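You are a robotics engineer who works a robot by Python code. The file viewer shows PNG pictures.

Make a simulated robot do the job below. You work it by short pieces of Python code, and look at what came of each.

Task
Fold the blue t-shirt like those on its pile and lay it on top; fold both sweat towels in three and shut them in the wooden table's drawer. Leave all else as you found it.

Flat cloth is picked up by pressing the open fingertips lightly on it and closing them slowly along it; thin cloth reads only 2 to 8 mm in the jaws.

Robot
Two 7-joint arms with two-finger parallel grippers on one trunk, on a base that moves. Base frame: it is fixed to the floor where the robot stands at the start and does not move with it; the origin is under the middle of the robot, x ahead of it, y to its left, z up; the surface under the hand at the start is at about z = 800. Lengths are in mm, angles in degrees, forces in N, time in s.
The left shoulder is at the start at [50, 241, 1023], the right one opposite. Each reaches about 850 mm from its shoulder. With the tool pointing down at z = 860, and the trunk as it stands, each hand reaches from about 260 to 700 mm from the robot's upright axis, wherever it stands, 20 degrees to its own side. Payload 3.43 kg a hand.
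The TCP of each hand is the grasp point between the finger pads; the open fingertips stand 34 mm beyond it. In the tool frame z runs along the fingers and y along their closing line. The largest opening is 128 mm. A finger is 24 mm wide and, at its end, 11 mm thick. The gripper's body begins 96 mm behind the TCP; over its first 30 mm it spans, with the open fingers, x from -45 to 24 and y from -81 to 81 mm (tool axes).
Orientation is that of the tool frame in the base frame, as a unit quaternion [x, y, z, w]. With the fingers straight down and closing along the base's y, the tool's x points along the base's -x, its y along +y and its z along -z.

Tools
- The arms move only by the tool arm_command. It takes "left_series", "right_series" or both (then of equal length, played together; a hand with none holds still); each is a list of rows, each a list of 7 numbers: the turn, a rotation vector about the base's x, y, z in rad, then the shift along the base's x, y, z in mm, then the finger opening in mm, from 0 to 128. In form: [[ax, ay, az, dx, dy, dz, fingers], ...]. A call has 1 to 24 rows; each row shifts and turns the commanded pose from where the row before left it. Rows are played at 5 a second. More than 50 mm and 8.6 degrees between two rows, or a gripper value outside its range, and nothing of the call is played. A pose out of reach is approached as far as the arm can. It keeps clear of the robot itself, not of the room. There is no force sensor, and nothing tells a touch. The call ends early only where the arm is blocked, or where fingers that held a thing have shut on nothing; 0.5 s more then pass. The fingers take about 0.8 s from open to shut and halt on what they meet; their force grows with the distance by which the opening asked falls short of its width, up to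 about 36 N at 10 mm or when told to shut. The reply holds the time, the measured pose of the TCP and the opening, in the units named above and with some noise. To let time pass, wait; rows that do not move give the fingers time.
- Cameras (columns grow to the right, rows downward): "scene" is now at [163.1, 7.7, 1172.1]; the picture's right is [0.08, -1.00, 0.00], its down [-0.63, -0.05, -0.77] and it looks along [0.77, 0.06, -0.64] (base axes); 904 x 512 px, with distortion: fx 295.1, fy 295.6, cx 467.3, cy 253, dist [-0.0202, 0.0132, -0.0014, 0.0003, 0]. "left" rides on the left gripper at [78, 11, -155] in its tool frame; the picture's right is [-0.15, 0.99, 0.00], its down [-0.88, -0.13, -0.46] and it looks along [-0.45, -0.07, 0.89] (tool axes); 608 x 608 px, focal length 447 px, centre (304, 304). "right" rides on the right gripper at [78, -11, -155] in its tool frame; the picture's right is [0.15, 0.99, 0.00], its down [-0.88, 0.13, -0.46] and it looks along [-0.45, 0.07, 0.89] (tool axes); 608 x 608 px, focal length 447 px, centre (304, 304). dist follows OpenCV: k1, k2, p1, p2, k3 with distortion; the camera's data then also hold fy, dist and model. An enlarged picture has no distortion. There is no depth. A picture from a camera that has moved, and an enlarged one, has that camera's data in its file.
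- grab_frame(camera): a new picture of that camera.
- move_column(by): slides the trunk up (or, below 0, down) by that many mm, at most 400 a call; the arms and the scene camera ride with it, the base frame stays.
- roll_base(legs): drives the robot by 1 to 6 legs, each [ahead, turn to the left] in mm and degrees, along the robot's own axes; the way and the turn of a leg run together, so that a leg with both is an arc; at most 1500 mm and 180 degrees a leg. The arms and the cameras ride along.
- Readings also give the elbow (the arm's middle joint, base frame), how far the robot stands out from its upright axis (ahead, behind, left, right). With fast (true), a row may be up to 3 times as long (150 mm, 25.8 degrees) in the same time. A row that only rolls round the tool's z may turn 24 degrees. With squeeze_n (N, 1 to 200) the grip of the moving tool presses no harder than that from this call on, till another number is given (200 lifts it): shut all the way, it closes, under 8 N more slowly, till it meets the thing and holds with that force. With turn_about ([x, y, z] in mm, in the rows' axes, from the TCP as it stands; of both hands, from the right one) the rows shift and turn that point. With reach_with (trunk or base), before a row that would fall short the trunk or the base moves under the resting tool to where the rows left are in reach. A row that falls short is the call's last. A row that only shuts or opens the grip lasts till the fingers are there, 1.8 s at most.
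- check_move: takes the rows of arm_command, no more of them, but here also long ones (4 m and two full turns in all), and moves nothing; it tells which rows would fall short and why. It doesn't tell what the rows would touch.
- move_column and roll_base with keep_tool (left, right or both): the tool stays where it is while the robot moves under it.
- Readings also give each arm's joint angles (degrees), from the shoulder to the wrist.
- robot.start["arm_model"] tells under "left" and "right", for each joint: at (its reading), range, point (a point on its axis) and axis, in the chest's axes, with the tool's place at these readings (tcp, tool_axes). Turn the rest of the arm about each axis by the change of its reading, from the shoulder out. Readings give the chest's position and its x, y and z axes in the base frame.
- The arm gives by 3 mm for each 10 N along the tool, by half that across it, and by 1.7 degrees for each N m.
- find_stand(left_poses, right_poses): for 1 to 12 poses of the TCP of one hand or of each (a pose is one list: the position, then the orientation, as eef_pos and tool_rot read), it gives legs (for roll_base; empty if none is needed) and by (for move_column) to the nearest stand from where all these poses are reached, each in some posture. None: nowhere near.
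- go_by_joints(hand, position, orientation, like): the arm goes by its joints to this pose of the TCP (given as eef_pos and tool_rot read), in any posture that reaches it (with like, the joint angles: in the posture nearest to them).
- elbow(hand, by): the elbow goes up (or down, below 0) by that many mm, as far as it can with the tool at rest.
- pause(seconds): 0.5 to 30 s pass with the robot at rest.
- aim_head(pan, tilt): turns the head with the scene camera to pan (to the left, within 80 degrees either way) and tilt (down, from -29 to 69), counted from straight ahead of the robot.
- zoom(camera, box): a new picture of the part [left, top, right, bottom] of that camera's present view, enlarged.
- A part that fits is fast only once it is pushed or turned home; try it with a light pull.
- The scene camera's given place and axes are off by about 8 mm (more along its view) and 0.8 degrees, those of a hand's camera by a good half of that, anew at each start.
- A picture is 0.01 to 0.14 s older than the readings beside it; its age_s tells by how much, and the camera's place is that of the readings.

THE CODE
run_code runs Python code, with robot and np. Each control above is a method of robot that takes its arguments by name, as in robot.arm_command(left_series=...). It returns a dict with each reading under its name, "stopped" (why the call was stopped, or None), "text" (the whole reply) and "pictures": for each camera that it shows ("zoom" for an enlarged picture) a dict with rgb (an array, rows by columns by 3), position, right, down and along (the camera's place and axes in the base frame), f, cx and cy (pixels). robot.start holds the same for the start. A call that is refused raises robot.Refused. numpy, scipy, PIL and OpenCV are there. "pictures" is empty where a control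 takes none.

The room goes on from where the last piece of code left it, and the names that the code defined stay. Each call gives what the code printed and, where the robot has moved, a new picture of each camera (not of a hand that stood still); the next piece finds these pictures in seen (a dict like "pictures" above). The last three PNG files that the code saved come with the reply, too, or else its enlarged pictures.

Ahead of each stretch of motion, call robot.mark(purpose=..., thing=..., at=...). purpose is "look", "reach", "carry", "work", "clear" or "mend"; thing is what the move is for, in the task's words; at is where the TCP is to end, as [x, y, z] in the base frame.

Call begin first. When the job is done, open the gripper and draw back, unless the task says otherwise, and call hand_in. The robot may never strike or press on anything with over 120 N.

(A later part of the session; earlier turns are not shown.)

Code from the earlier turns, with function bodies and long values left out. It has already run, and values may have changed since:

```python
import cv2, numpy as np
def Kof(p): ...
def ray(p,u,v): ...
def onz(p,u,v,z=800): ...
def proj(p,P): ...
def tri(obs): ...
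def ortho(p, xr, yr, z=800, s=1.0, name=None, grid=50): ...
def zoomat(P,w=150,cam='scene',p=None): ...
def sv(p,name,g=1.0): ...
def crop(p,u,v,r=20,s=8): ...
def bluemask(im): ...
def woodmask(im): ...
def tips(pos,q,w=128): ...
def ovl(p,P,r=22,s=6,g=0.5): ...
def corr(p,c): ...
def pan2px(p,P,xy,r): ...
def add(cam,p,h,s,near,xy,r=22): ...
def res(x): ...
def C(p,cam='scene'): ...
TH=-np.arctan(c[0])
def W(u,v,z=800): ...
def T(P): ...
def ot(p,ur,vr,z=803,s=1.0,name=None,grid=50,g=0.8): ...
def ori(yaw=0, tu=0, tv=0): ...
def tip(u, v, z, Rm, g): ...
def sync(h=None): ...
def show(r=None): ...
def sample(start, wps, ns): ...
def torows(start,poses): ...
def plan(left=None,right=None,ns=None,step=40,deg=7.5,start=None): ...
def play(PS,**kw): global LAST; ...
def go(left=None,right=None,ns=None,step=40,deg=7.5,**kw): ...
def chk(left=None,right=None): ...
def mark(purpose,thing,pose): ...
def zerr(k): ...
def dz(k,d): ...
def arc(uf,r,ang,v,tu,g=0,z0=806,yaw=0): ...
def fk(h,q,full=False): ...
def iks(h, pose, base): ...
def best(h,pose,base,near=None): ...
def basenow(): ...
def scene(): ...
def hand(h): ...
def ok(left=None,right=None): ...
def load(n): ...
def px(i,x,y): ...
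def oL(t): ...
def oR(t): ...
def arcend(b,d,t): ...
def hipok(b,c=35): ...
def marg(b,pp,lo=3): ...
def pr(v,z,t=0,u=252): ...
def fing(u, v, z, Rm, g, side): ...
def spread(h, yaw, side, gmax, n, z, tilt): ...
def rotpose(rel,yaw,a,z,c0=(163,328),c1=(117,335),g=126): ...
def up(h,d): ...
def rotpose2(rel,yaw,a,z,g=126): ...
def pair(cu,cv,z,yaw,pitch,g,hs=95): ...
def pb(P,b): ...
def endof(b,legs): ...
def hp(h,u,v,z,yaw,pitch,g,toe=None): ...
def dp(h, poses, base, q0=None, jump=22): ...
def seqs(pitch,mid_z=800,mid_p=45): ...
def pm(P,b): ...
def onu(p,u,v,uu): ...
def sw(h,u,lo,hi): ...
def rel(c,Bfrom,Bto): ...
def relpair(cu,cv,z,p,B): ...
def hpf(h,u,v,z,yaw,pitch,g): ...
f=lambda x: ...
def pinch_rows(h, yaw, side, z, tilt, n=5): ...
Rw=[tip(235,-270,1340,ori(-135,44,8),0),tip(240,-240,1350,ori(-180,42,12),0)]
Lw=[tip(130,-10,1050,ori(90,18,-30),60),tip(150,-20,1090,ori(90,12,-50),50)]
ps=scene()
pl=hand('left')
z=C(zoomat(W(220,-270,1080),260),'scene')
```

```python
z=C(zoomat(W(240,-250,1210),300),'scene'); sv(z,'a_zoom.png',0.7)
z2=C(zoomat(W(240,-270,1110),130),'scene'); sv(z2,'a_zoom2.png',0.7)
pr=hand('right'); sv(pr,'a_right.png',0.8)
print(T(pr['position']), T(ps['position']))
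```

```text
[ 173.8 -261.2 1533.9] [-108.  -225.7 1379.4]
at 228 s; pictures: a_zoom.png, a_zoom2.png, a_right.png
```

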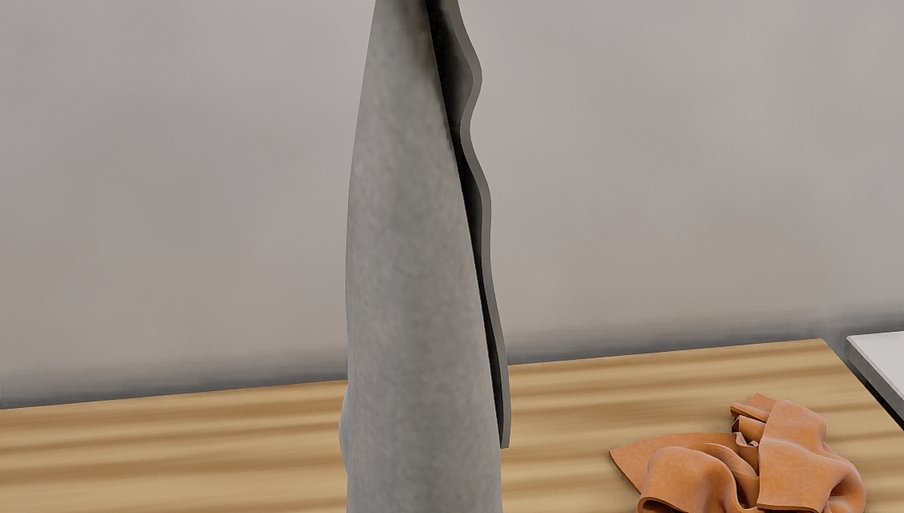

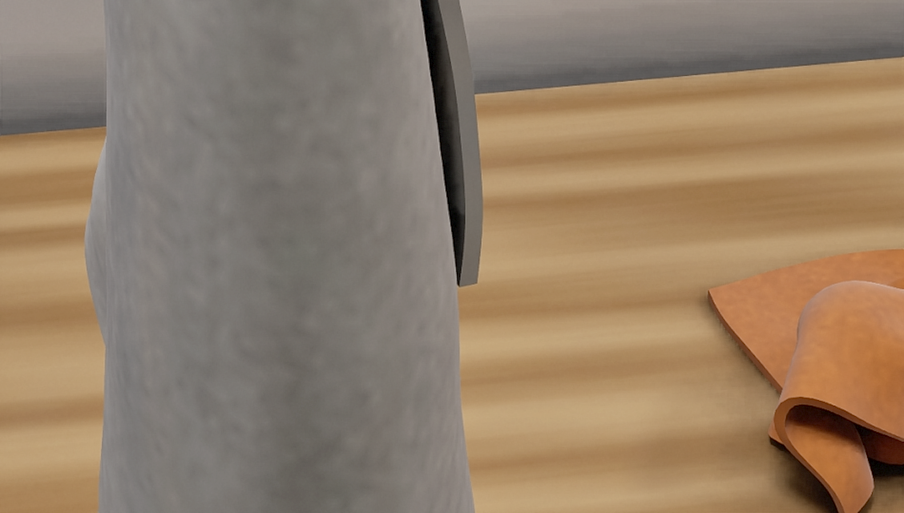

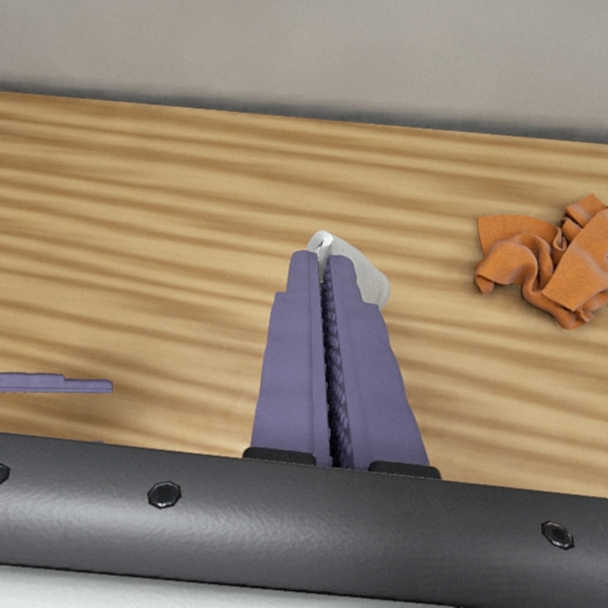

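```python
for j in robot.start['arm_model']['right']['joints'] if 'joints' in robot.start['arm_model']['right'] else []:
    print(j['range'])
b=basenow(); print(b)
for yaw in (-210,-240,-270):
  for tu,tv in ((42,12),(30,20),(20,30),(45,0),(10,45),(30,40)):
    for zz in (1350,1390):
      r=best('right',tip(240,-240,zz,ori(yaw,tu,tv),0),b)
      print(yaw,tu,tv,zz,None if r is None else (round(r[0]),np.round(r[1]).astype(int).tolist(),round(r[3])))
```

```text
(np.float64(-272.81008330419223), np.float64(-207.4719571494751), np.float64(1215.0), np.float64(-0.6484266646121334))
-210 42 12 1350 (32, [138, 23, -89, 89, -80, 83, 99], 465)
-210 42 12 1390 (28, [140, 20, -87, 80, -78, 87, 94], 494)
-210 30 20 1350 (32, [138, 24, -91, 78, -65, 83, 90], 501)
-210 30 20 1390 (29, [141, 19, -93, 67, -61, 86, 85], 530)
-210 20 30 1350 (34, [136, 25, -95, 70, -51, 81, 82], 523)
-210 20 30 1390 (29, [141, 20, -100, 59, -44, 85, 77], 550)
-210 45 0 1350 (26, [144, 15, -95, 86, -81, 88, 99], 475)
-210 45 0 1390 (24, [146, 13, -93, 77, -80, 91, 93], 503)
-210 10 45 1350 (37, [131, 30, -97, 66, -35, 78, 74], 532)
-210 10 45 1390 (32, [137, 24, -103, 56, -28, 83, 70], 557)
-210 30 40 1350 (44, [125, 37, -79, 89, -67, 71, 92], 462)
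-210 30 40 1390 (40, [129, 34, -79, 81, -64, 75, 89], 490)
-240 42 12 1350 (32, [138, 23, -89, 89, -80, 83, 129], 465)
-240 42 12 1390 (28, [140, 20, -87, 80, -78, 87, 124], 494)
-240 30 20 1350 (32, [138, 24, -91, 78, -65, 83, 120], 501)
-240 30 20 1390 (29, [141, 19, -93, 67, -61, 86, 115], 530)
-240 20 30 1350 (34, [136, 25, -95, 70, -51, 81, 112], 523)
-240 20 30 1390 (29, [141, 20, -100, 59, -44, 85, 107], 550)
-240 45 0 1350 (26, [144, 15, -95, 86, -81, 88, 129], 475)
-240 45 0 1390 (24, [146, 13, -93, 77, -80, 91, 123], 503)
-240 10 45 1350 (37, [131, 30, -97, 66, -35, 78, 104], 532)
-240 10 45 1390 (32, [137, 24, -103, 56, -28, 83, 100], 557)
-240 30 40 1350 (44, [125, 37, -79, 89, -67, 71, 122], 462)
-240 30 40 1390 (40, [129, 34, -79, 81, -64, 75, 119], 490)
-270 42 12 1350 (16, [154, 21, -110, 89, -64, 69, 155], 465)
-270 42 12 1390 (20, [149, 20, -99, 80, -69, 80, 152], 494)
-270 30 20 1350 (25, [144, 23, -101, 78, -58, 78, 147], 501)
-270 30 20 1390 (27, [141, 19, -93, 67, -61, 86, 145], 530)
-270 20 30 1350 (32, [138, 25, -98, 70, -48, 80, 140], 523)
-270 20 30 1390 (29, [141, 20, -100, 59, -44, 85, 137], 550)
-270 45 0 1350 (15, [154, 13, -109, 86, -70, 78, 157], 475)
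-270 45 0 1390 (19, [149, 12, -99, 77, -75, 87, 153], 503)
-270 10 45 1350 (37, [131, 30, -97, 66, -35, 78, 134], 532)
-270 10 45 1390 (32, [137, 24, -103, 56, -28, 83, 130], 557)
-270 30 40 1350 (27, [140, 37, -102, 89, -51, 60, 145], 462)
-270 30 40 1390 (29, [140, 34, -97, 81, -50, 66, 143], 490)
at 228 s; pictures: none, as the robot has not moved
```

```python
print(robot.start['arm_model']['right'].keys() if isinstance(robot.start['arm_model']['right'],dict) else type(robot.start['arm_model']['right']))
am=robot.start['arm_model']['right']
print([ (j['range']) for j in (am['joints'] if 'joints' in am else am) ])
for D,zt in ((273,1215),(273,1100),(200,1100)):
  bb=(-D,-207.5,zt,-0.6)
  for (u,z,tu) in ((100,1300,42),(200,1000,30),(400,850,30),(400,900,50),(210,810,50),(210,810,30)):
    out=[]
    for tv in (0,25):
      r=best('right',tip(u,-330,z,ori(-270,tu,tv),0),bb)
      out.append(None if r is None else (round(r[0]),np.round(r[1]).astype(int).tolist(),round(r[3])))
    print(D,zt,u,z,tu,out)
```

```text
dict_keys(['at', 'range', 'point', 'axis', 'slides', 'tcp', 'tool_axes'])
Traceback (most recent call last):
  File "code105", line 3, in <module>
    print([ (j['range']) for j in (am['joints'] if 'joints' in am else am) ])
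             ~^^^^^^^^^
TypeError: string indices must be integers, not 'str'
at 228 s; pictures: none, as the robot has not moved
```

```python
print(am['range'])
for D,zt in ((273,1215),(273,1100),(200,1100)):
  bb=(-D,-207.5,zt,-0.6)
  for (u,z,tu) in ((100,1300,42),(200,1000,30),(400,850,30),(400,900,50),(210,810,50),(210,810,30)):
    out=[]
    for tv in (0,25):
      r=best('right',tip(u,-330,z,ori(-270,tu,tv),0),bb)
      out.append(None if r is None else (round(r[0]),np.round(r[1]).astype(int).tolist(),round(r[3])))
    print(D,zt,u,z,tu,out)
```

```text
[[-66.0, 170.0], [-23.0, 147.0], [-147.0, 147.0], [2.0, 144.0], [-164.0, 164.0], [-115.0, 115.0], [-172.0, 172.0]]
273 1215 100 1300 42 [(4, [164, 37, -102, 120, -64, 84, 168], 342), (7, [160, 59, -101, 128, -64, 69, 165], 303)]
273 1215 200 1000 30 [(7, [68, 33, -63, 126, -129, 107, 165], 315), (14, [59, 56, -56, 130, -116, 72, 158], 295)]
273 1215 400 850 30 [(28, [68, 20, -79, 70, -134, 67, 144], 522), (49, [58, 31, -65, 71, -113, 50, 123], 519)]
273 1215 400 900 50 [(12, [102, 17, -135, 91, -144, 47, -158], 458), (20, [47, 37, -59, 91, -144, 40, 143], 456)]
273 1215 210 810 50 [(8, [-14, -9, -19, 118, 156, 58, 103], 347), (8, [-15, -7, 0, 118, -156, 55, 80], 347)]
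273 1215 210 810 30 [(14, [97, 23, -133, 114, -138, 58, -157], 366), (24, [30, 49, -57, 115, -140, 52, 148], 362)]
273 1100 100 1300 42 [(11, [158, 31, -87, 95, -66, 104, 158], 442), (13, [154, 48, -85, 104, -60, 86, 159], 407)]
273 1100 200 1000 30 [(7, [158, 20, -138, 120, -68, 47, 165], 341), (16, [64, 43, -35, 126, -106, 97, 156], 315)]
273 1100 400 850 30 [(32, [74, 21, -67, 76, -132, 83, 139], 505), (47, [62, 30, -50, 79, -117, 68, 125], 497)]
273 1100 400 900 50 [(16, [74, 29, -74, 96, -148, 77, 155], 436), (29, [57, 38, -53, 98, -135, 55, 141], 429)]
273 1100 210 810 50 [(11, [107, 23, -134, 132, -153, 78, -140], 283), (4, [-1, 22, -17, 134, -160, 68, 122], 274)]
273 1100 210 810 30 [(13, [54, 33, -62, 123, -143, 101, 159], 328), (19, [44, 53, -53, 125, -128, 66, 152], 315)]
200 1100 100 1300 42 [(7, [163, 32, -81, 100, -58, 108, 165], 424), (6, [164, 51, -84, 109, -52, 89, 165], 386)]
200 1100 200 1000 30 [(0, [168, 20, -137, 133, -64, 46, 172], 282), (4, [163, 52, -142, 140, -77, 38, 165], 248)]
200 1100 400 850 30 [(23, [68, 27, -64, 97, -135, 92, 148], 435), (38, [49, 34, -40, 100, -124, 77, 133], 424)]
200 1100 400 900 50 [(13, [123, 22, -134, 114, -132, 55, -159], 367), (23, [46, 43, -46, 116, -141, 63, 147], 356)]
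200 1100 210 810 50 [(0, [-17, -7, -32, 144, 149, 82, 102], 228), (-2, [-21, -1, -6, 146, -163, 73, 96], 215)]
200 1100 210 810 30 [(7, [127, 17, -139, 137, -123, 54, -142], 263), (4, [3, -1, -3, 140, -157, 109, 106], 246)]
at 228 s; pictures: none, as the robot has not moved
```

```python
P=tip(220,-240,1400,ori(-260,28,20),0)
mid=tip(230,-240,1385,ori(-215,36,16),0)
print(ok(right=[mid,P]))
if ok(right=[mid,P]):
    mark('work','white sweat towel',P)
    go(right=[mid,P]); show()
    robot.pause(seconds=1.0)
    ps=scene(); sv(ps,'a_scene.png',0.8)
    z=C(zoomat(W(220,-240,1200),300),'scene'); sv(z,'a_zoom.png',0.7)
    pl=hand('left'); sv(pl,'a_left.png',0.8)
```

```text
True
left tip [ 149.8  -20.1 1089.6] err [-0.1 -0.2 -0.3] rot err 0.3 w 50.2 j [107, 82, -100, 116, -47, 59, -65] elb [-157.  337. 1230.]
right tip [ 219.6 -240.4 1400.4] err [-0.4 -0.5  0.3] rot err 0.2 w 3.3 j [127, 16, -63, 66, -82, 104, 140] elb [   9. -519. 1406.]
t 231.3 base [-272.9 -207.5 1215. ] hdg -0.6 stands [510.0, 280.0, 610.0, 380.0] stopped None
left tip [ 149.8  -20.1 1089.6] err [-0.1 -0.2 -0.3] rot err 0.3 w 50.2 j [107, 82, -100, 116, -47, 59, -65] elb [-157.  337. 1230.]
right tip [ 219.6 -240.4 1400.4] err [-0.4 -0.5  0.3] rot err 0.2 w 3.3 j [127, 16, -63, 66, -82, 104, 140] elb [   9. -519. 1406.]
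t 231.3 base [-272.9 -207.5 1215. ] hdg -0.6 stands [510.0, 280.0, 610.0, 380.0] stopped None
at 234 s; pictures: scene, right, a_scene.png, a_zoom.png, a_left.png
```

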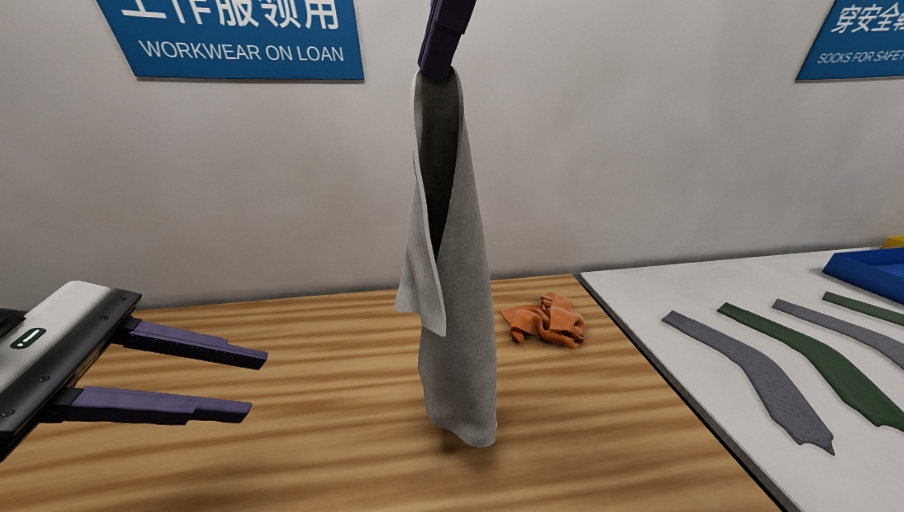

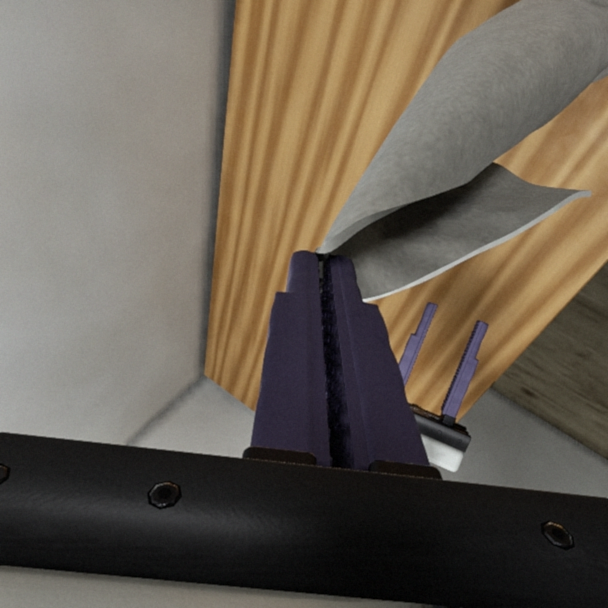

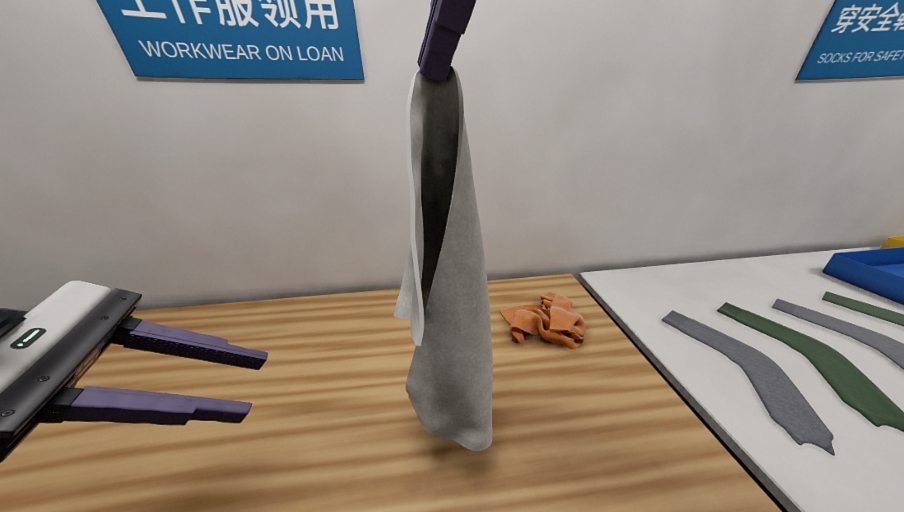

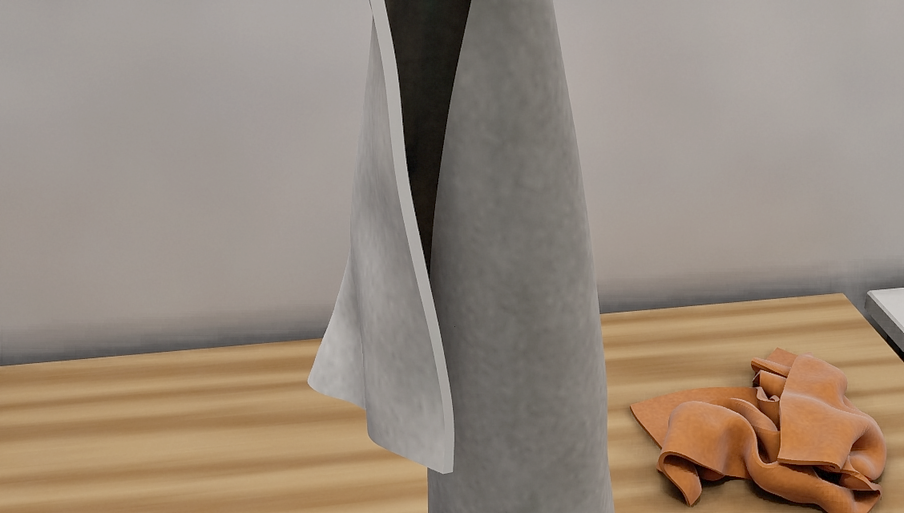

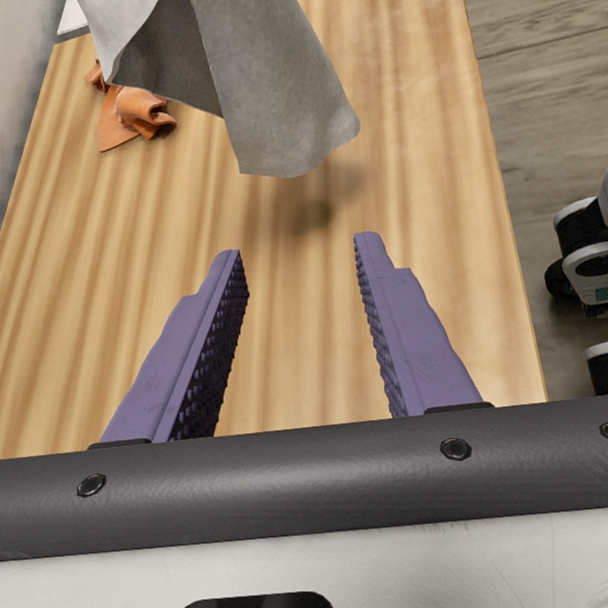

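```python
robot.pause(seconds=3.0)
ps=scene(); sv(ps,'a_scene.png',0.8)
pr=hand('right'); sv(pr,'a_right.png',0.8)
z=C(zoomat(W(170,-220,1180),260),'scene'); sv(z,'a_zoom.png',0.7)
```

```text
at 242 s; pictures: scene, a_scene.png, a_right.png, a_zoom.png
```

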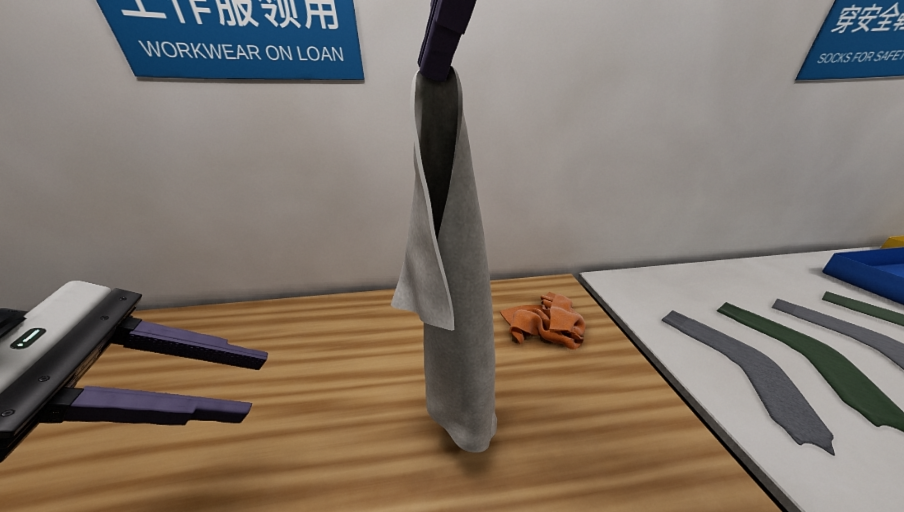

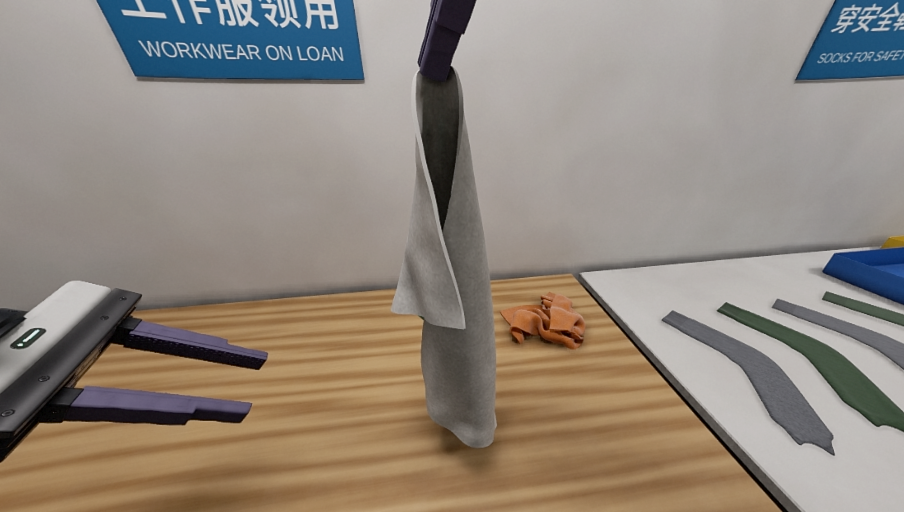

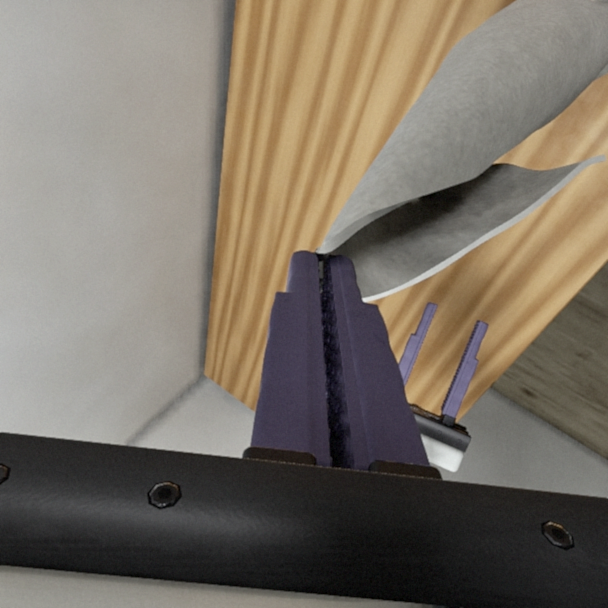

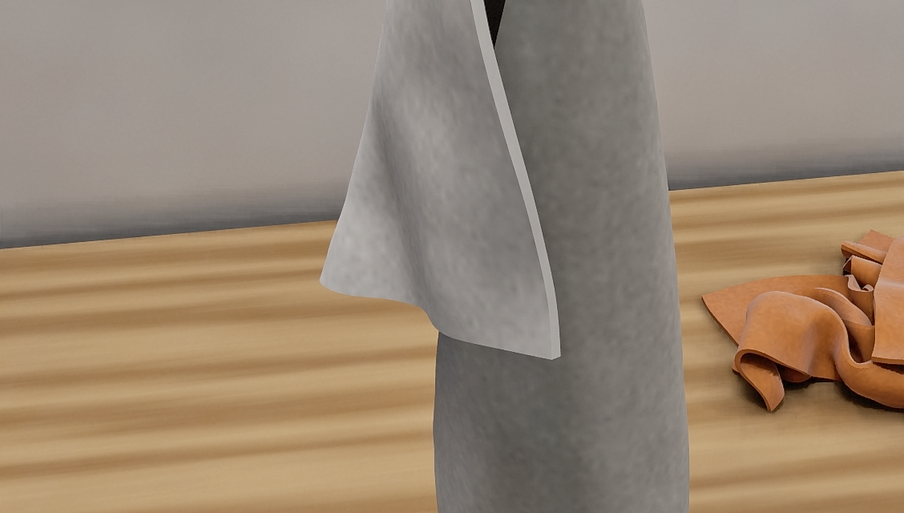

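```python
robot.pause(seconds=8.0)
from PIL import Image
ims=[]
for i in range(6):
    z=C(zoomat(W(170,-220,1180),260),'scene'); ims.append(z['rgb'][100:450,300:700])
Image.fromarray(np.vstack([np.hstack(ims[:3]),np.hstack(ims[3:])])).save('a_series.png')
pr=hand('right'); sv(pr,'a_right.png',0.8)
ps=scene(); sv(ps,'a_scene.png',0.8)
```

```text
at 254 s; pictures: scene, a_series.png, a_right.png, a_scene.png
```

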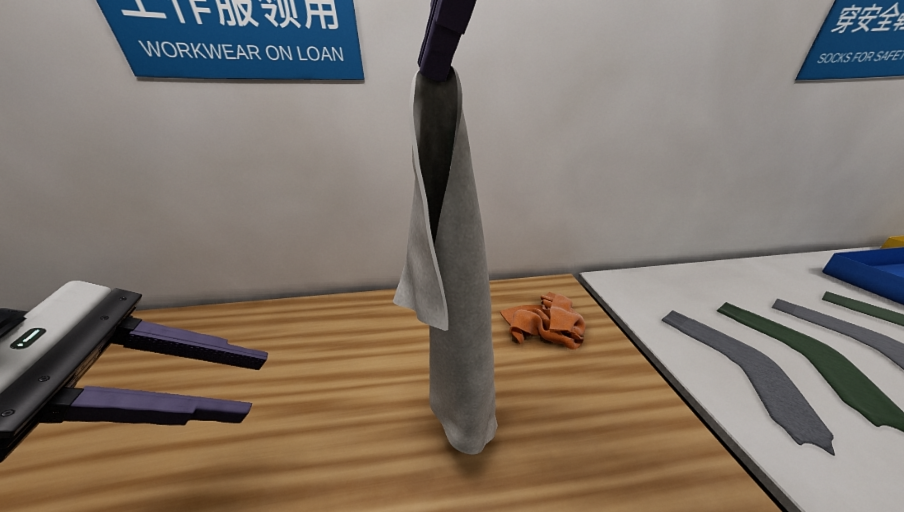

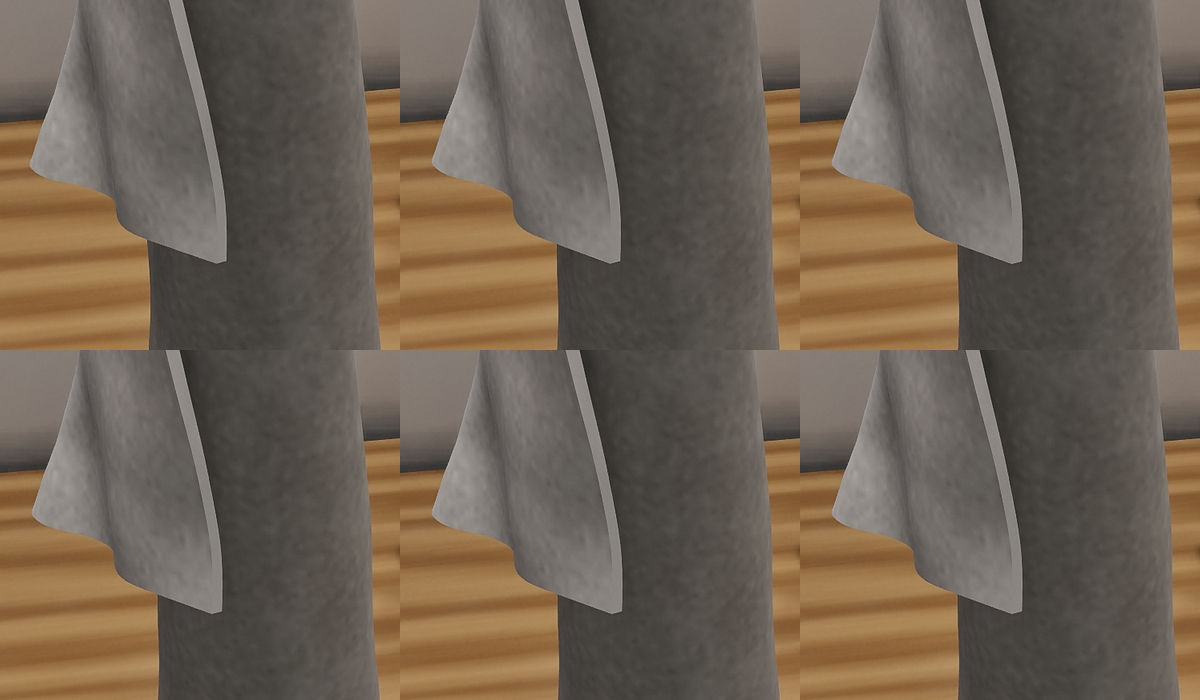

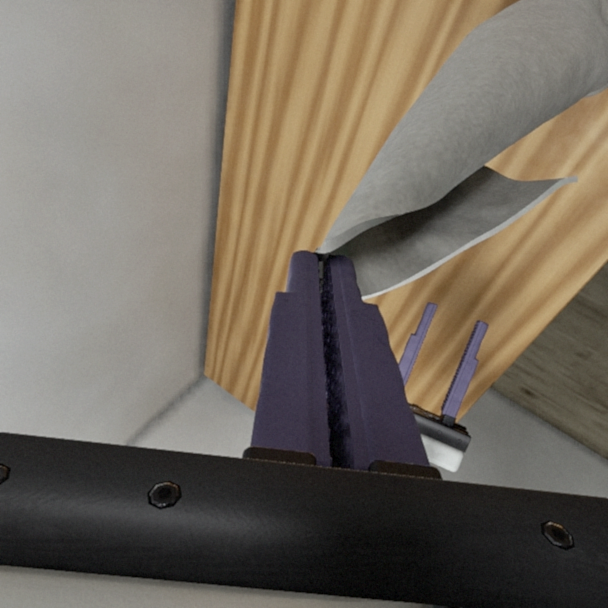

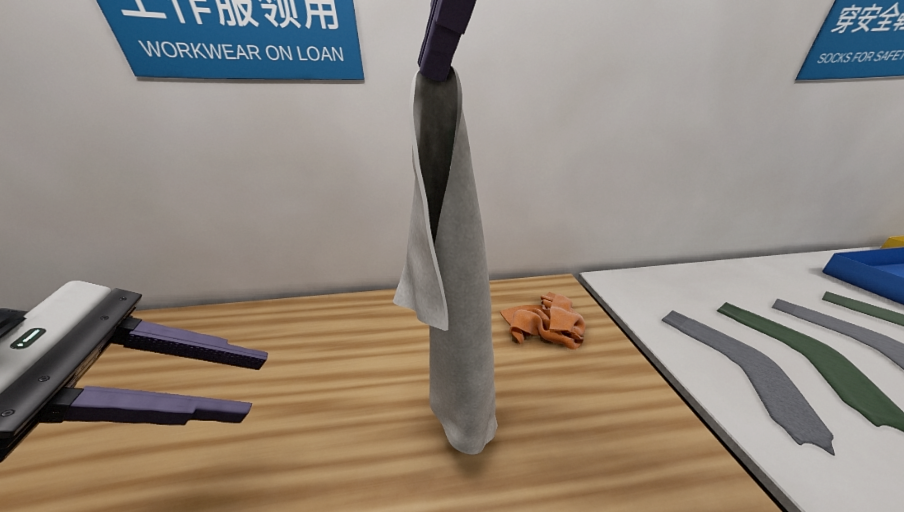

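```python
B=tri([(ps,446,330),(pr,576,179)]); print(B)
def tr(obs):
    r=tri(obs); return r
# project candidates
def TT(x):
    try: return T(x)
    except Exception as e: return x
print(type(B))
B2=tri([(ps,429,324),(pr,520,181)]); print(B2)
B3=tri([(ps,416,312),(pr,487,167)]); print(B3)
print(T(pr['position']))
```

```text
(array([ 523. , -297. , 1157.1]), array([1.3, 1.3]))
<class 'tuple'>
(array([ 557.9, -279.2, 1141.8]), array([5.1, 5.1]))
(array([ 590.6, -271.9, 1132.9]), array([0.6, 0.6]))
[ 167.5 -368.9 1539.6]
at 254 s; pictures: none, as the robot has not moved
```

```python
for x in (B,B2,B3): print(T(x[0]))
for px in ((394,302),): 
    for uu in (200,230,260): print(T(onu(ps,*px,uu)))
# short edge points
print(T(tri([(ps,436,260),(pr,505,222)])[0]), tri([(ps,436,260),(pr,505,222)])[1])
print(T(tri([(ps,414,100),(pr,365,297)])[0]), tri([(ps,414,100),(pr,365,297)])[1])
print(np.round(ori(90,12,-50),2)); print(np.round(ori(0,80,0),2))
```

```text
[ 135.1 -237.3 1157.1]
[ 167.8 -215.8 1141.8]
[ 199.5 -204.9 1132.9]
[-199.  -155.4 1151.9]
[-169.7 -147.5 1129.7]
[-140.4 -139.6 1107.6]
[ 160.7 -226.4 1233.9] [7.8 7.8]
[ 200.7 -222.4 1377. ] [0.7 0.7]
Traceback (most recent call last):
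  File "code111", line 7, in <module>
    print(np.round(ori(90,12,-50),2)); print(np.round(ori(0,80,0),2))
          ~~~~~~~~^^^^^^^^^^^^^^^^^^
TypeError: Argument 'other' has incorrect type (expected scipy.spatial.transform._rotation.Rotation, got float)
at 254 s; pictures: none, as the robot has not moved
```

```python
from scipy.spatial.transform import Rotation as Rot
b=basenow()
def fm(r): return None if r is None else (round(r[0]),np.round(r[1]).astype(int).tolist(),round(r[3]))
RT=Rot.from_euler('z',TH,degrees=True) if abs(TH)>1 else Rot.from_euler('z',TH)
def axes(Rm): return np.round((RT.inv()*Rm).as_matrix().T,2)
print(axes(ori(0,70,-30))); print(axes(ori(180,70,0)))
def oriH(az,dip,roll):
    # fingers pointing horizontally at azimuth az (deg from +u, left +), dipped down by dip; roll 0: camera on top, closing horizontal
    a,d=np.radians(az),np.radians(dip)
    z=np.array([np.cos(a)*np.cos(d),np.sin(a)*np.cos(d),-np.sin(d)])
    x=np.array([np.cos(a)*np.sin(d),np.sin(a)*np.sin(d),np.cos(d)])
    y=np.cross(z,x)
    return RT*Rot.from_matrix(np.c_[x,y,z])*Rot.from_euler('z',roll,degrees=True)
print(axes(oriH(0,20,0)))
for A in ((340,-180,1345),(340,-130,1330),(380,-160,1280),(330,-160,1280)):
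    print(A,'R',fm(best('right',tip(*A,ori(-260,28,20),0),b)))
    Bc=np.array(A)+[-85,3,-243]+[30,14,8]
    for az in (0,-15):
      for dip in (10,30):
        print('   ',az,dip,[fm(best('left',tip(*Bc,oriH(az,dip,ro),50),b)) for ro in (0,180)])
```

```text
[[-0.4 -0.3 -0.9]
 [ 0.3  0.9 -0.4]
 [ 0.9 -0.4 -0.2]]
[[ 0.3 -0.   0.9]
 [-0.  -1.  -0. ]
 [ 0.9  0.  -0.3]]
[[ 0.3 -0.   0.9]
 [-0.  -1.  -0. ]
 [ 0.9  0.  -0.3]]
(340, -180, 1345) R (22, [129, -1, -91, 35, -68, 86, 122], 593)
    0 10 [(18, [20, -4, -41, 126, 141, 78, 31], 315), (18, [20, -4, -41, 126, 141, 78, -149], 315)]
    0 30 [(23, [104, 23, -98, 121, -139, 91, 101], 336), (23, [104, 23, -98, 121, -139, 91, -79], 336)]
    -15 10 [(-3, [14, -4, -27, 132, 167, 67, 11], 285), (-3, [14, -4, -27, 132, 167, 67, -169], 285)]
    -15 30 [(18, [87, 36, -81, 126, -145, 82, 77], 312), (18, [87, 36, -81, 126, -145, 82, -103], 312)]
(340, -130, 1330) R (14, [128, -9, -91, 28, -68, 85, 122], 602)
    0 10 [(13, [8, -10, -28, 131, 146, 66, 16], 290), (13, [12, -3, -32, 131, 147, 70, -157], 290)]
    0 30 [(17, [94, 34, -91, 127, -146, 92, 93], 309), (17, [94, 34, -91, 127, -146, 92, -87], 309)]
    -15 10 [(-9, [48, 45, -63, 135, 173, 69, 69], 270), (-9, [48, 45, -63, 135, 173, 69, -111], 270)]
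    -15 30 [(14, [66, 42, -61, 130, -150, 83, 61], 293), (14, [66, 42, -61, 130, -150, 83, -119], 293)]
(380, -160, 1280) R (19, [121, -4, -91, 33, -72, 80, 120], 596)
    0 10 [(21, [15, 0, -36, 117, 143, 63, 37], 352), (21, [15, 0, -36, 117, 143, 63, -143], 352)]
    0 30 [(22, [116, 18, -125, 116, -141, 71, 117], 359), (22, [116, 18, -125, 116, -141, 71, -63], 359)]
    -15 10 [(-1, [40, 35, -60, 122, 165, 61, 66], 331), (-1, [40, 35, -60, 122, 165, 61, -114], 331)]
    -15 30 [(12, [110, 34, -119, 120, -152, 59, 101], 341), (12, [110, 34, -119, 120, -152, 59, -79], 341)]
(330, -160, 1280) R (29, [124, 6, -90, 57, -74, 78, 134], 556)
    0 10 [(18, [4, -5, -36, 126, 137, 61, 30], 314), (18, [4, -5, -36, 126, 137, 61, -150], 314)]
    0 30 [(19, [110, 22, -116, 125, -144, 84, 116], 317), (19, [110, 22, -116, 125, -144, 84, -64], 317)]
    -15 10 [(3, [30, 34, -56, 131, 161, 66, 60], 289), (3, [30, 34, -56, 131, 161, 66, -120], 289)]
    -15 30 [(11, [117, 32, -125, 130, -153, 64, 111], 295), (11, [117, 32, -125, 130, -153, 64, -69], 295)]
at 254 s; pictures: none, as the robot has not moved
```

```python
A=np.array([350,-170,1315.])
PR=tip(*A,ori(-260,28,20),0)
Bc=A+[-85,3,-243]
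pre=Bc+[-45,12,42]
PL=tip(*pre,oriH(0,32,0),50)
print(fm(best('right',PR,b)),fm(best('left',PL,b)))
print(ok(left=[PL],right=[PR]))
```

```text
(23, [126, 0, -91, 40, -69, 82, 124], 587) (12, [105, 23, -93, 132, -133, 101, 106], 286)
CHECK: left hand would fall short: row 1 (row 1: joint 4 at its end (1 is at the shoulder); short by 67.0 mm and 35.0 degrees; another posture of the arm reaches the last pose; with reach_with the robot looks for a place from which the rows are in reach)
False
at 254 s; pictures: scene
```

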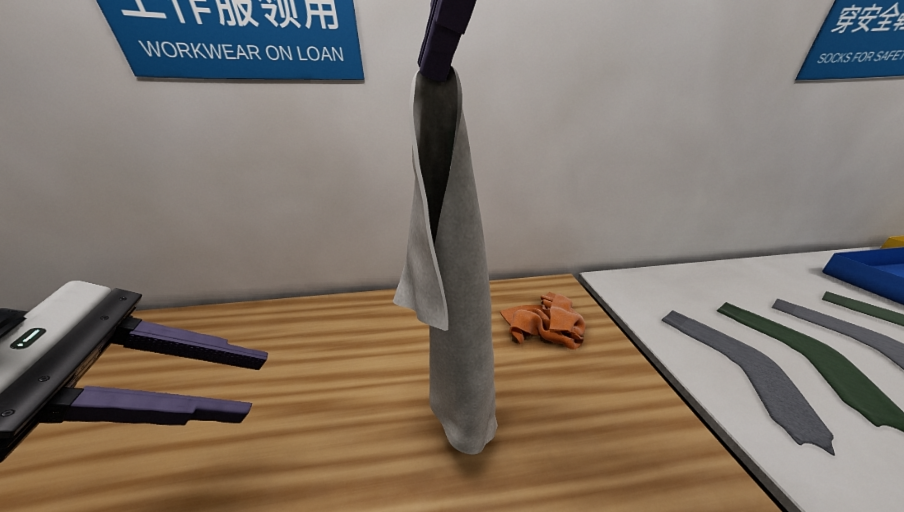

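```python
from scipy.spatial.transform import Slerp
def sl(R0,R1,t): return Slerp([0,1],Rot.concatenate([R0,R1]))(t)
R0=ori(90,12,-50); R1=oriH(0,35,0)
pre=Bc+[-40,12,42]
PL=tip(*pre,R1,50)
for mu,mv in ((235,-70),(250,-60),(250,-100)):
    midL=tip(mu,mv,1080,sl(R0,R1,0.5),50)
    midR=tip(300,-200,1360,ori(-260,28,20),0)
    print(mu,mv,fm(best('left',midL,b)),ok(left=[midL,PL],right=[midR,PR]))
```

```text
235 -70 (12, [29, 18, -1, 132, -132, 101, -9], 283) True
250 -60 (15, [30, 22, -1, 129, -130, 97, -9], 299) True
250 -100 (14, [31, 14, -6, 130, -138, 100, -9], 296) True
at 254 s; pictures: scene
```

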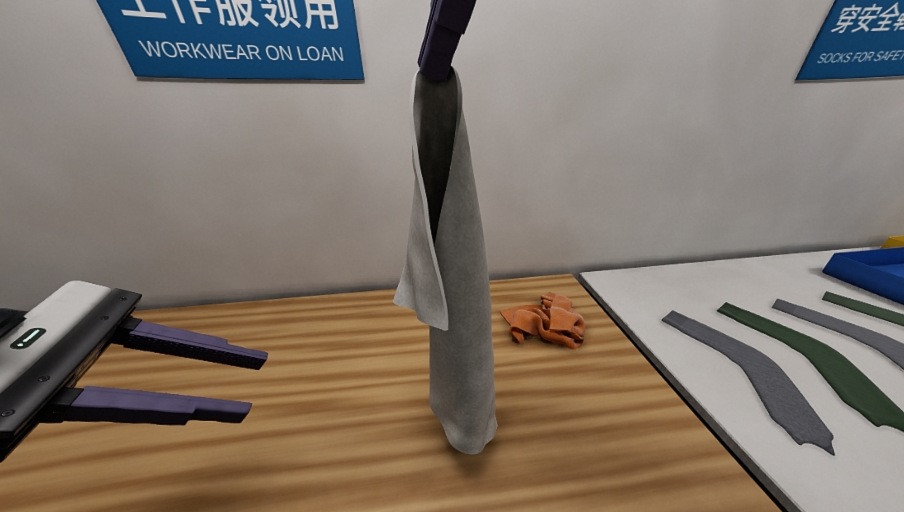

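```python
midL=tip(235,-55,1080,sl(R0,R1,0.5),50)
midR=tip(305,-195,1365,ori(-260,28,20),0)
if ok(left=[midL,PL],right=[midR,PR]):
    mark('reach','white sweat towel',PL)
    go(left=[midL,PL],right=[midR,PR]); show()
    robot.pause(seconds=2.0)
    ps=scene(); sv(ps,'a_scene.png',0.8)
    pl=hand('left'); sv(pl,'a_left.png',0.8)
    pr=hand('right'); sv(pr,'a_right.png',0.8)
```

```text
left tip [ 224.8 -154.8 1114.2] err [-0.2 -0.   0.2] rot err 0.3 w 50.2 j [110, 24, -96, 129, -127, 96, 106] elb [  56.  136. 1314.]
right tip [ 350.1 -170.  1315. ] err [ 0.  -0.  -0.1] rot err 0.1 w 3.3 j [118, -1, -67, 40, -94, 91, 125] elb [  44. -427. 1366.]
t 259.8 base [-272.8 -207.4 1215.3] hdg -0.6 stands [640.0, 280.0, 400.0, 300.0] stopped None
left tip [ 224.8 -154.8 1114.2] err [-0.2 -0.   0.2] rot err 0.3 w 50.2 j [110, 24, -96, 129, -127, 96, 106] elb [  56.  136. 1314.]
right tip [ 350.1 -170.  1315. ] err [ 0.  -0.  -0.1] rot err 0.1 w 3.3 j [118, -1, -67, 40, -94, 91, 125] elb [  44. -427. 1366.]
t 259.8 base [-272.8 -207.4 1215.3] hdg -0.6 stands [640.0, 280.0, 400.0, 300.0] stopped None
at 263 s; pictures: scene, right, left, a_scene.png, a_left.png, a_right.png
```

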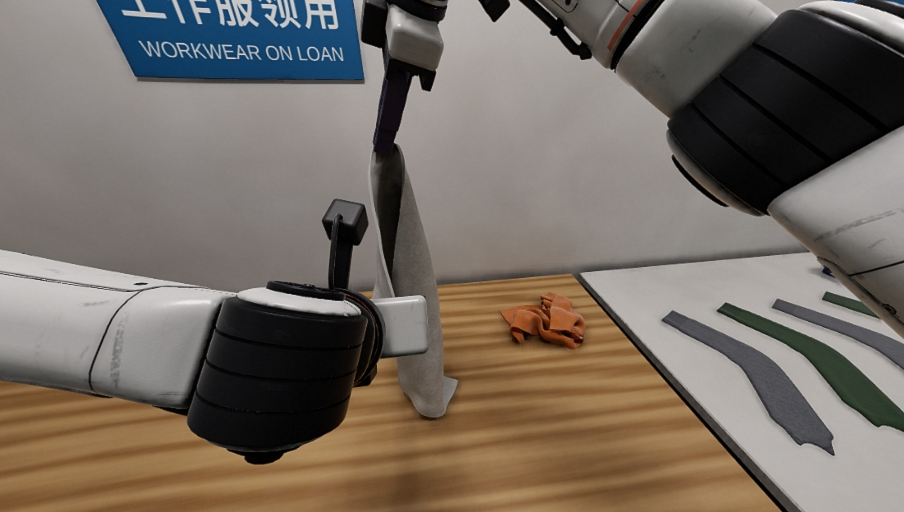

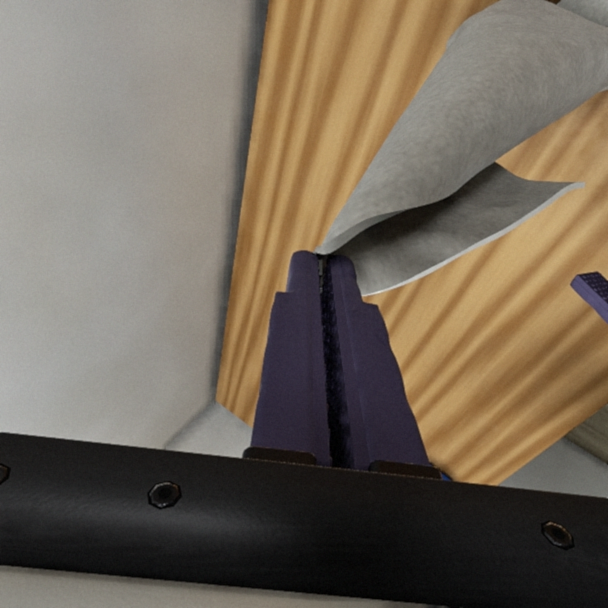

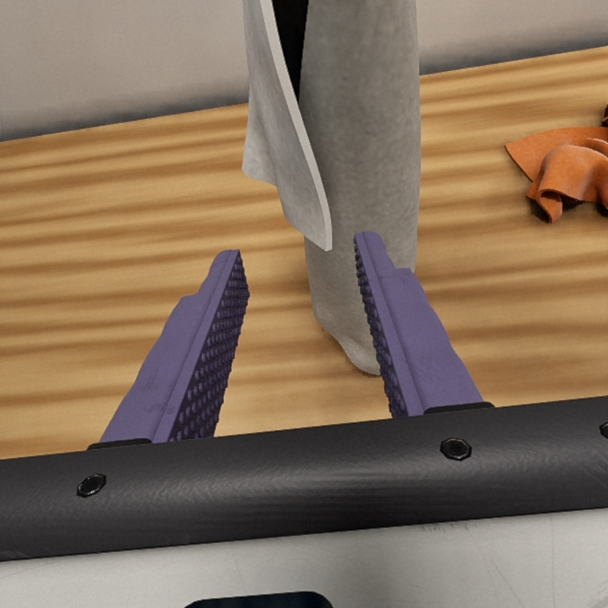

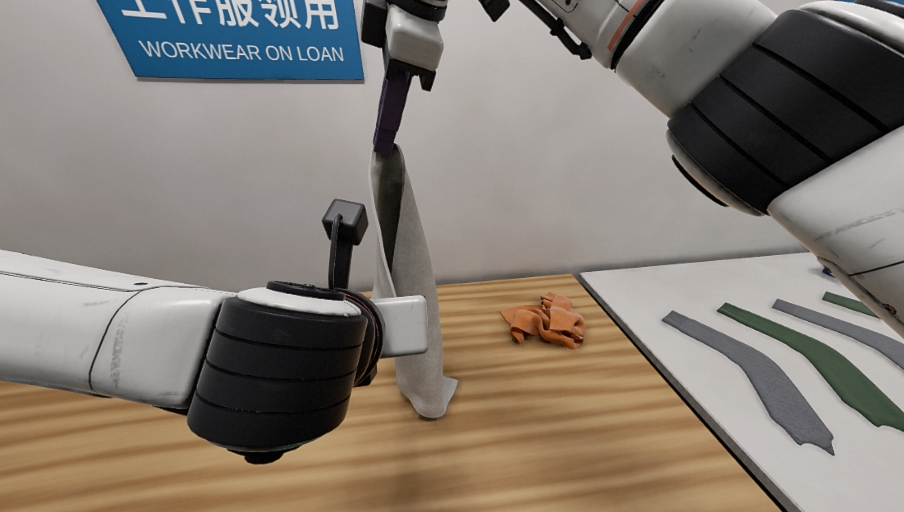

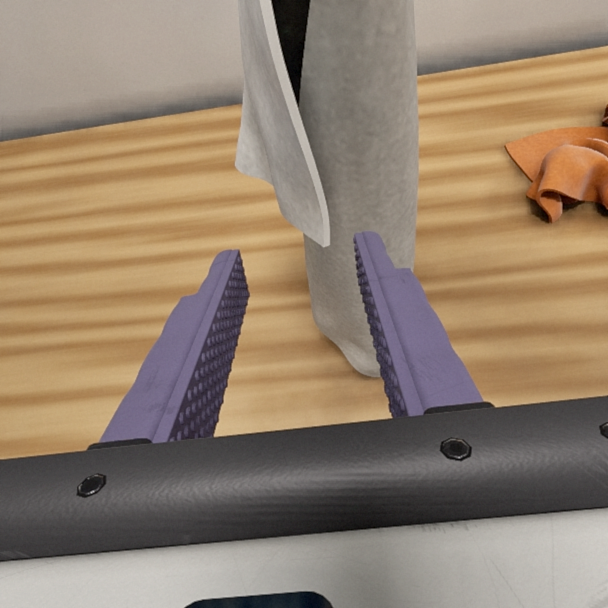

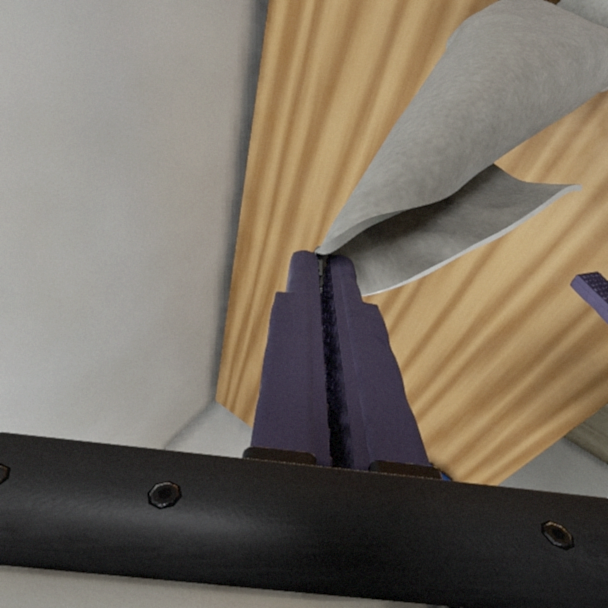

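```python
for a_,b_ in (((326,245),(579,188)),((281,215),(524,181)),((272,185),(495,164))):
    r=tri([(pl,*a_),(pr,*b_)]); print(T(r[0]),r[1])
# short edge: match by ray intersection
for a_ in ((320,195),(296,115),(275,40)):
    bestm=None
    for t in np.linspace(0,1,60):
        pts=np.array([(579,188),(540,207),(500,231),(450,258),(400,285),(365,294)])
        s=t*(len(pts)-1); i=min(int(s),len(pts)-2); q=pts[i]+(s-i)*(pts[i+1]-pts[i])
        r=tri([(pl,*a_),(pr,*q)])
        if bestm is None or r[1].max()<bestm[0]: bestm=(r[1].max(),T(r[0]))
    print(a_,bestm)
```

```text
[ 259.7 -166.2 1076.4] [2.6 2.6]
[ 297.1 -143.1 1059.5] [0.9 0.9]
[ 325.4 -140.7 1055.4] [3.8 3.8]
(320, 195) (np.float64(0.1), array([ 267.1, -169. , 1107.8]))
(296, 115) (np.float64(0.3), array([ 281.9, -162.9, 1145.9]))
(275, 40) (np.float64(0.5), array([ 291.1, -159. , 1175.2]))
at 263 s; pictures: none, as the robot has not moved
```

```python
R2=oriH(8,29,0)
G=np.array([297,-153,1080.])
P1=tip(258,-160,1100,sl(R1,R2,0.7),50)
P2=tip(*G,R2,50)
P3=tip(*G,R2,0)
if ok(left=[P1,P2,P3]):
    mark('reach','white sweat towel',P2)
    go(left=[P1,P2],ns=[2,2])
    pl=hand('left'); sv(pl,'a_left.png',0.8)
    go(left=[tip(*G,R2,30),tip(*G,R2,12),P3,P3,P3],ns=[1,1,1,1,1]); show()
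```

```text
left tip [ 297.1 -152.9 1079.8] err [ 0.2  0.1 -0.2] rot err 0.1 w 50.2 j [105, 18, -105, 116, -140, 94, 110] elb [  73.  105. 1287.]
right tip [ 350.2 -170.3 1315.2] err [ 0.1 -0.1  0.2] rot err 0.3 w 3.3 j [118, -1, -67, 40, -94, 91, 125] elb [  44. -427. 1366.]
t 266.6 base [-272.9 -207.3 1214.8] hdg -0.6 stands [640.0, 280.0, 370.0, 300.0] stopped None
left tip [ 297.  -152.8 1079.7] err [ 0.1  0.2 -0.3] rot err 0.1 w 4.0 j [105, 18, -105, 116, -140, 94, 110] elb [  73.  105. 1287.]
right tip [ 350.1 -170.2 1315.2] err [ 0.1 -0.1  0.1] rot err 0.2 w 3.3 j [118, -1, -67, 40, -94, 91, 125] elb [  44. -427. 1366.]
t 278.3 base [-272.8 -207.3 1214.8] hdg -0.6 stands [640.0, 280.0, 380.0, 300.0] stopped None
left tip [ 297.  -152.8 1079.7] err [ 0.1  0.2 -0.3] rot err 0.1 w 4.0 j [105, 18, -105, 116, -140, 94, 110] elb [  73.  105. 1287.]
right tip [ 350.1 -170.2 1315.2] err [ 0.1 -0.1  0.1] rot err 0.2 w 3.3 j [118, -1, -67, 40, -94, 91, 125] elb [  44. -427. 1366.]
t 278.3 base [-272.8 -207.3 1214.8] hdg -0.6 stands [640.0, 280.0, 380.0, 300.0] stopped None
at 278 s; pictures: scene, left, a_left.png
```

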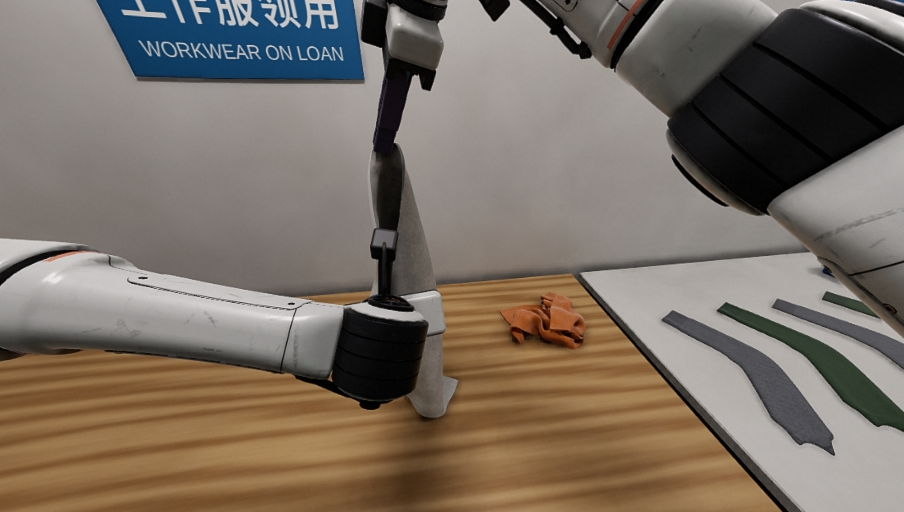

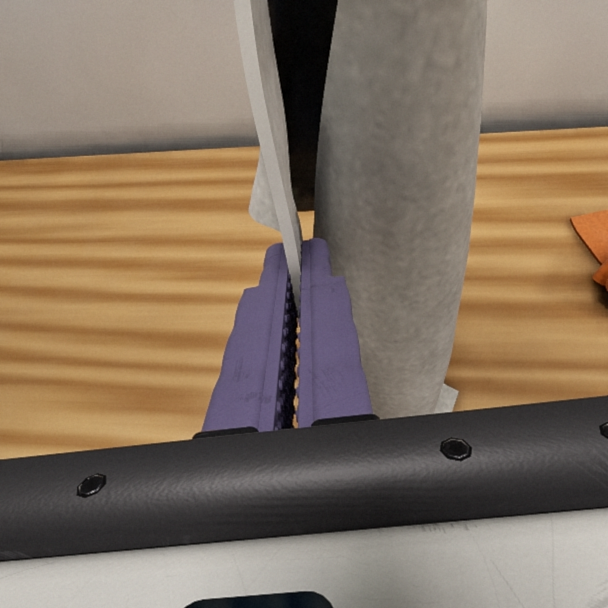

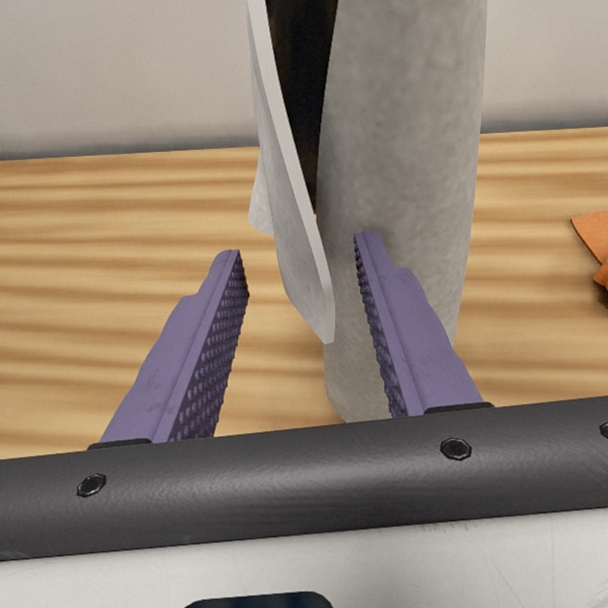

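```python
b=basenow()
VC=-150
for u,z,tu in ((330,1400,45),(350,1400,55),(300,1400,40)):
    L=tip(u,VC+117,z,ori(90,tu,-10),0); Rr=tip(u,VC-117,z,ori(-255,tu,15),0)
    mL=tip(u-10,-70,1240,sl(R2,ori(90,tu,-10),0.5),0); mR=tip(u+10,-225,1360,sl(ori(-260,28,20),ori(-255,tu,15),0.5),0)
    print(u,z,tu,fm(best('left',L,b)),fm(best('right',Rr,b)),ok(left=[mL,L],right=[mR,Rr]))
```

```text
330 1400 45 (16, [153, 37, -129, 122, -148, 67, 110], 333) (3, [96, 40, -68, 118, -161, 59, 82], 350) True
CHECK: right hand would fall short: row 2 (row 2: joint 5 at its end (1 is at the shoulder); short by 54.0 mm and 16.0 degrees; another posture of the arm reaches the last pose; with reach_with the robot looks for a place from which the rows are in reach)
350 1400 55 (5, [49, -18, -5, 120, 159, 63, -2], 341) (-9, [156, 13, -151, 115, 173, 59, 169], 362) False
300 1400 40 (19, [126, 47, -90, 125, -144, 83, 83], 319) (14, [114, 44, -82, 122, -150, 59, 92], 332) True
at 278 s; pictures: scene
```

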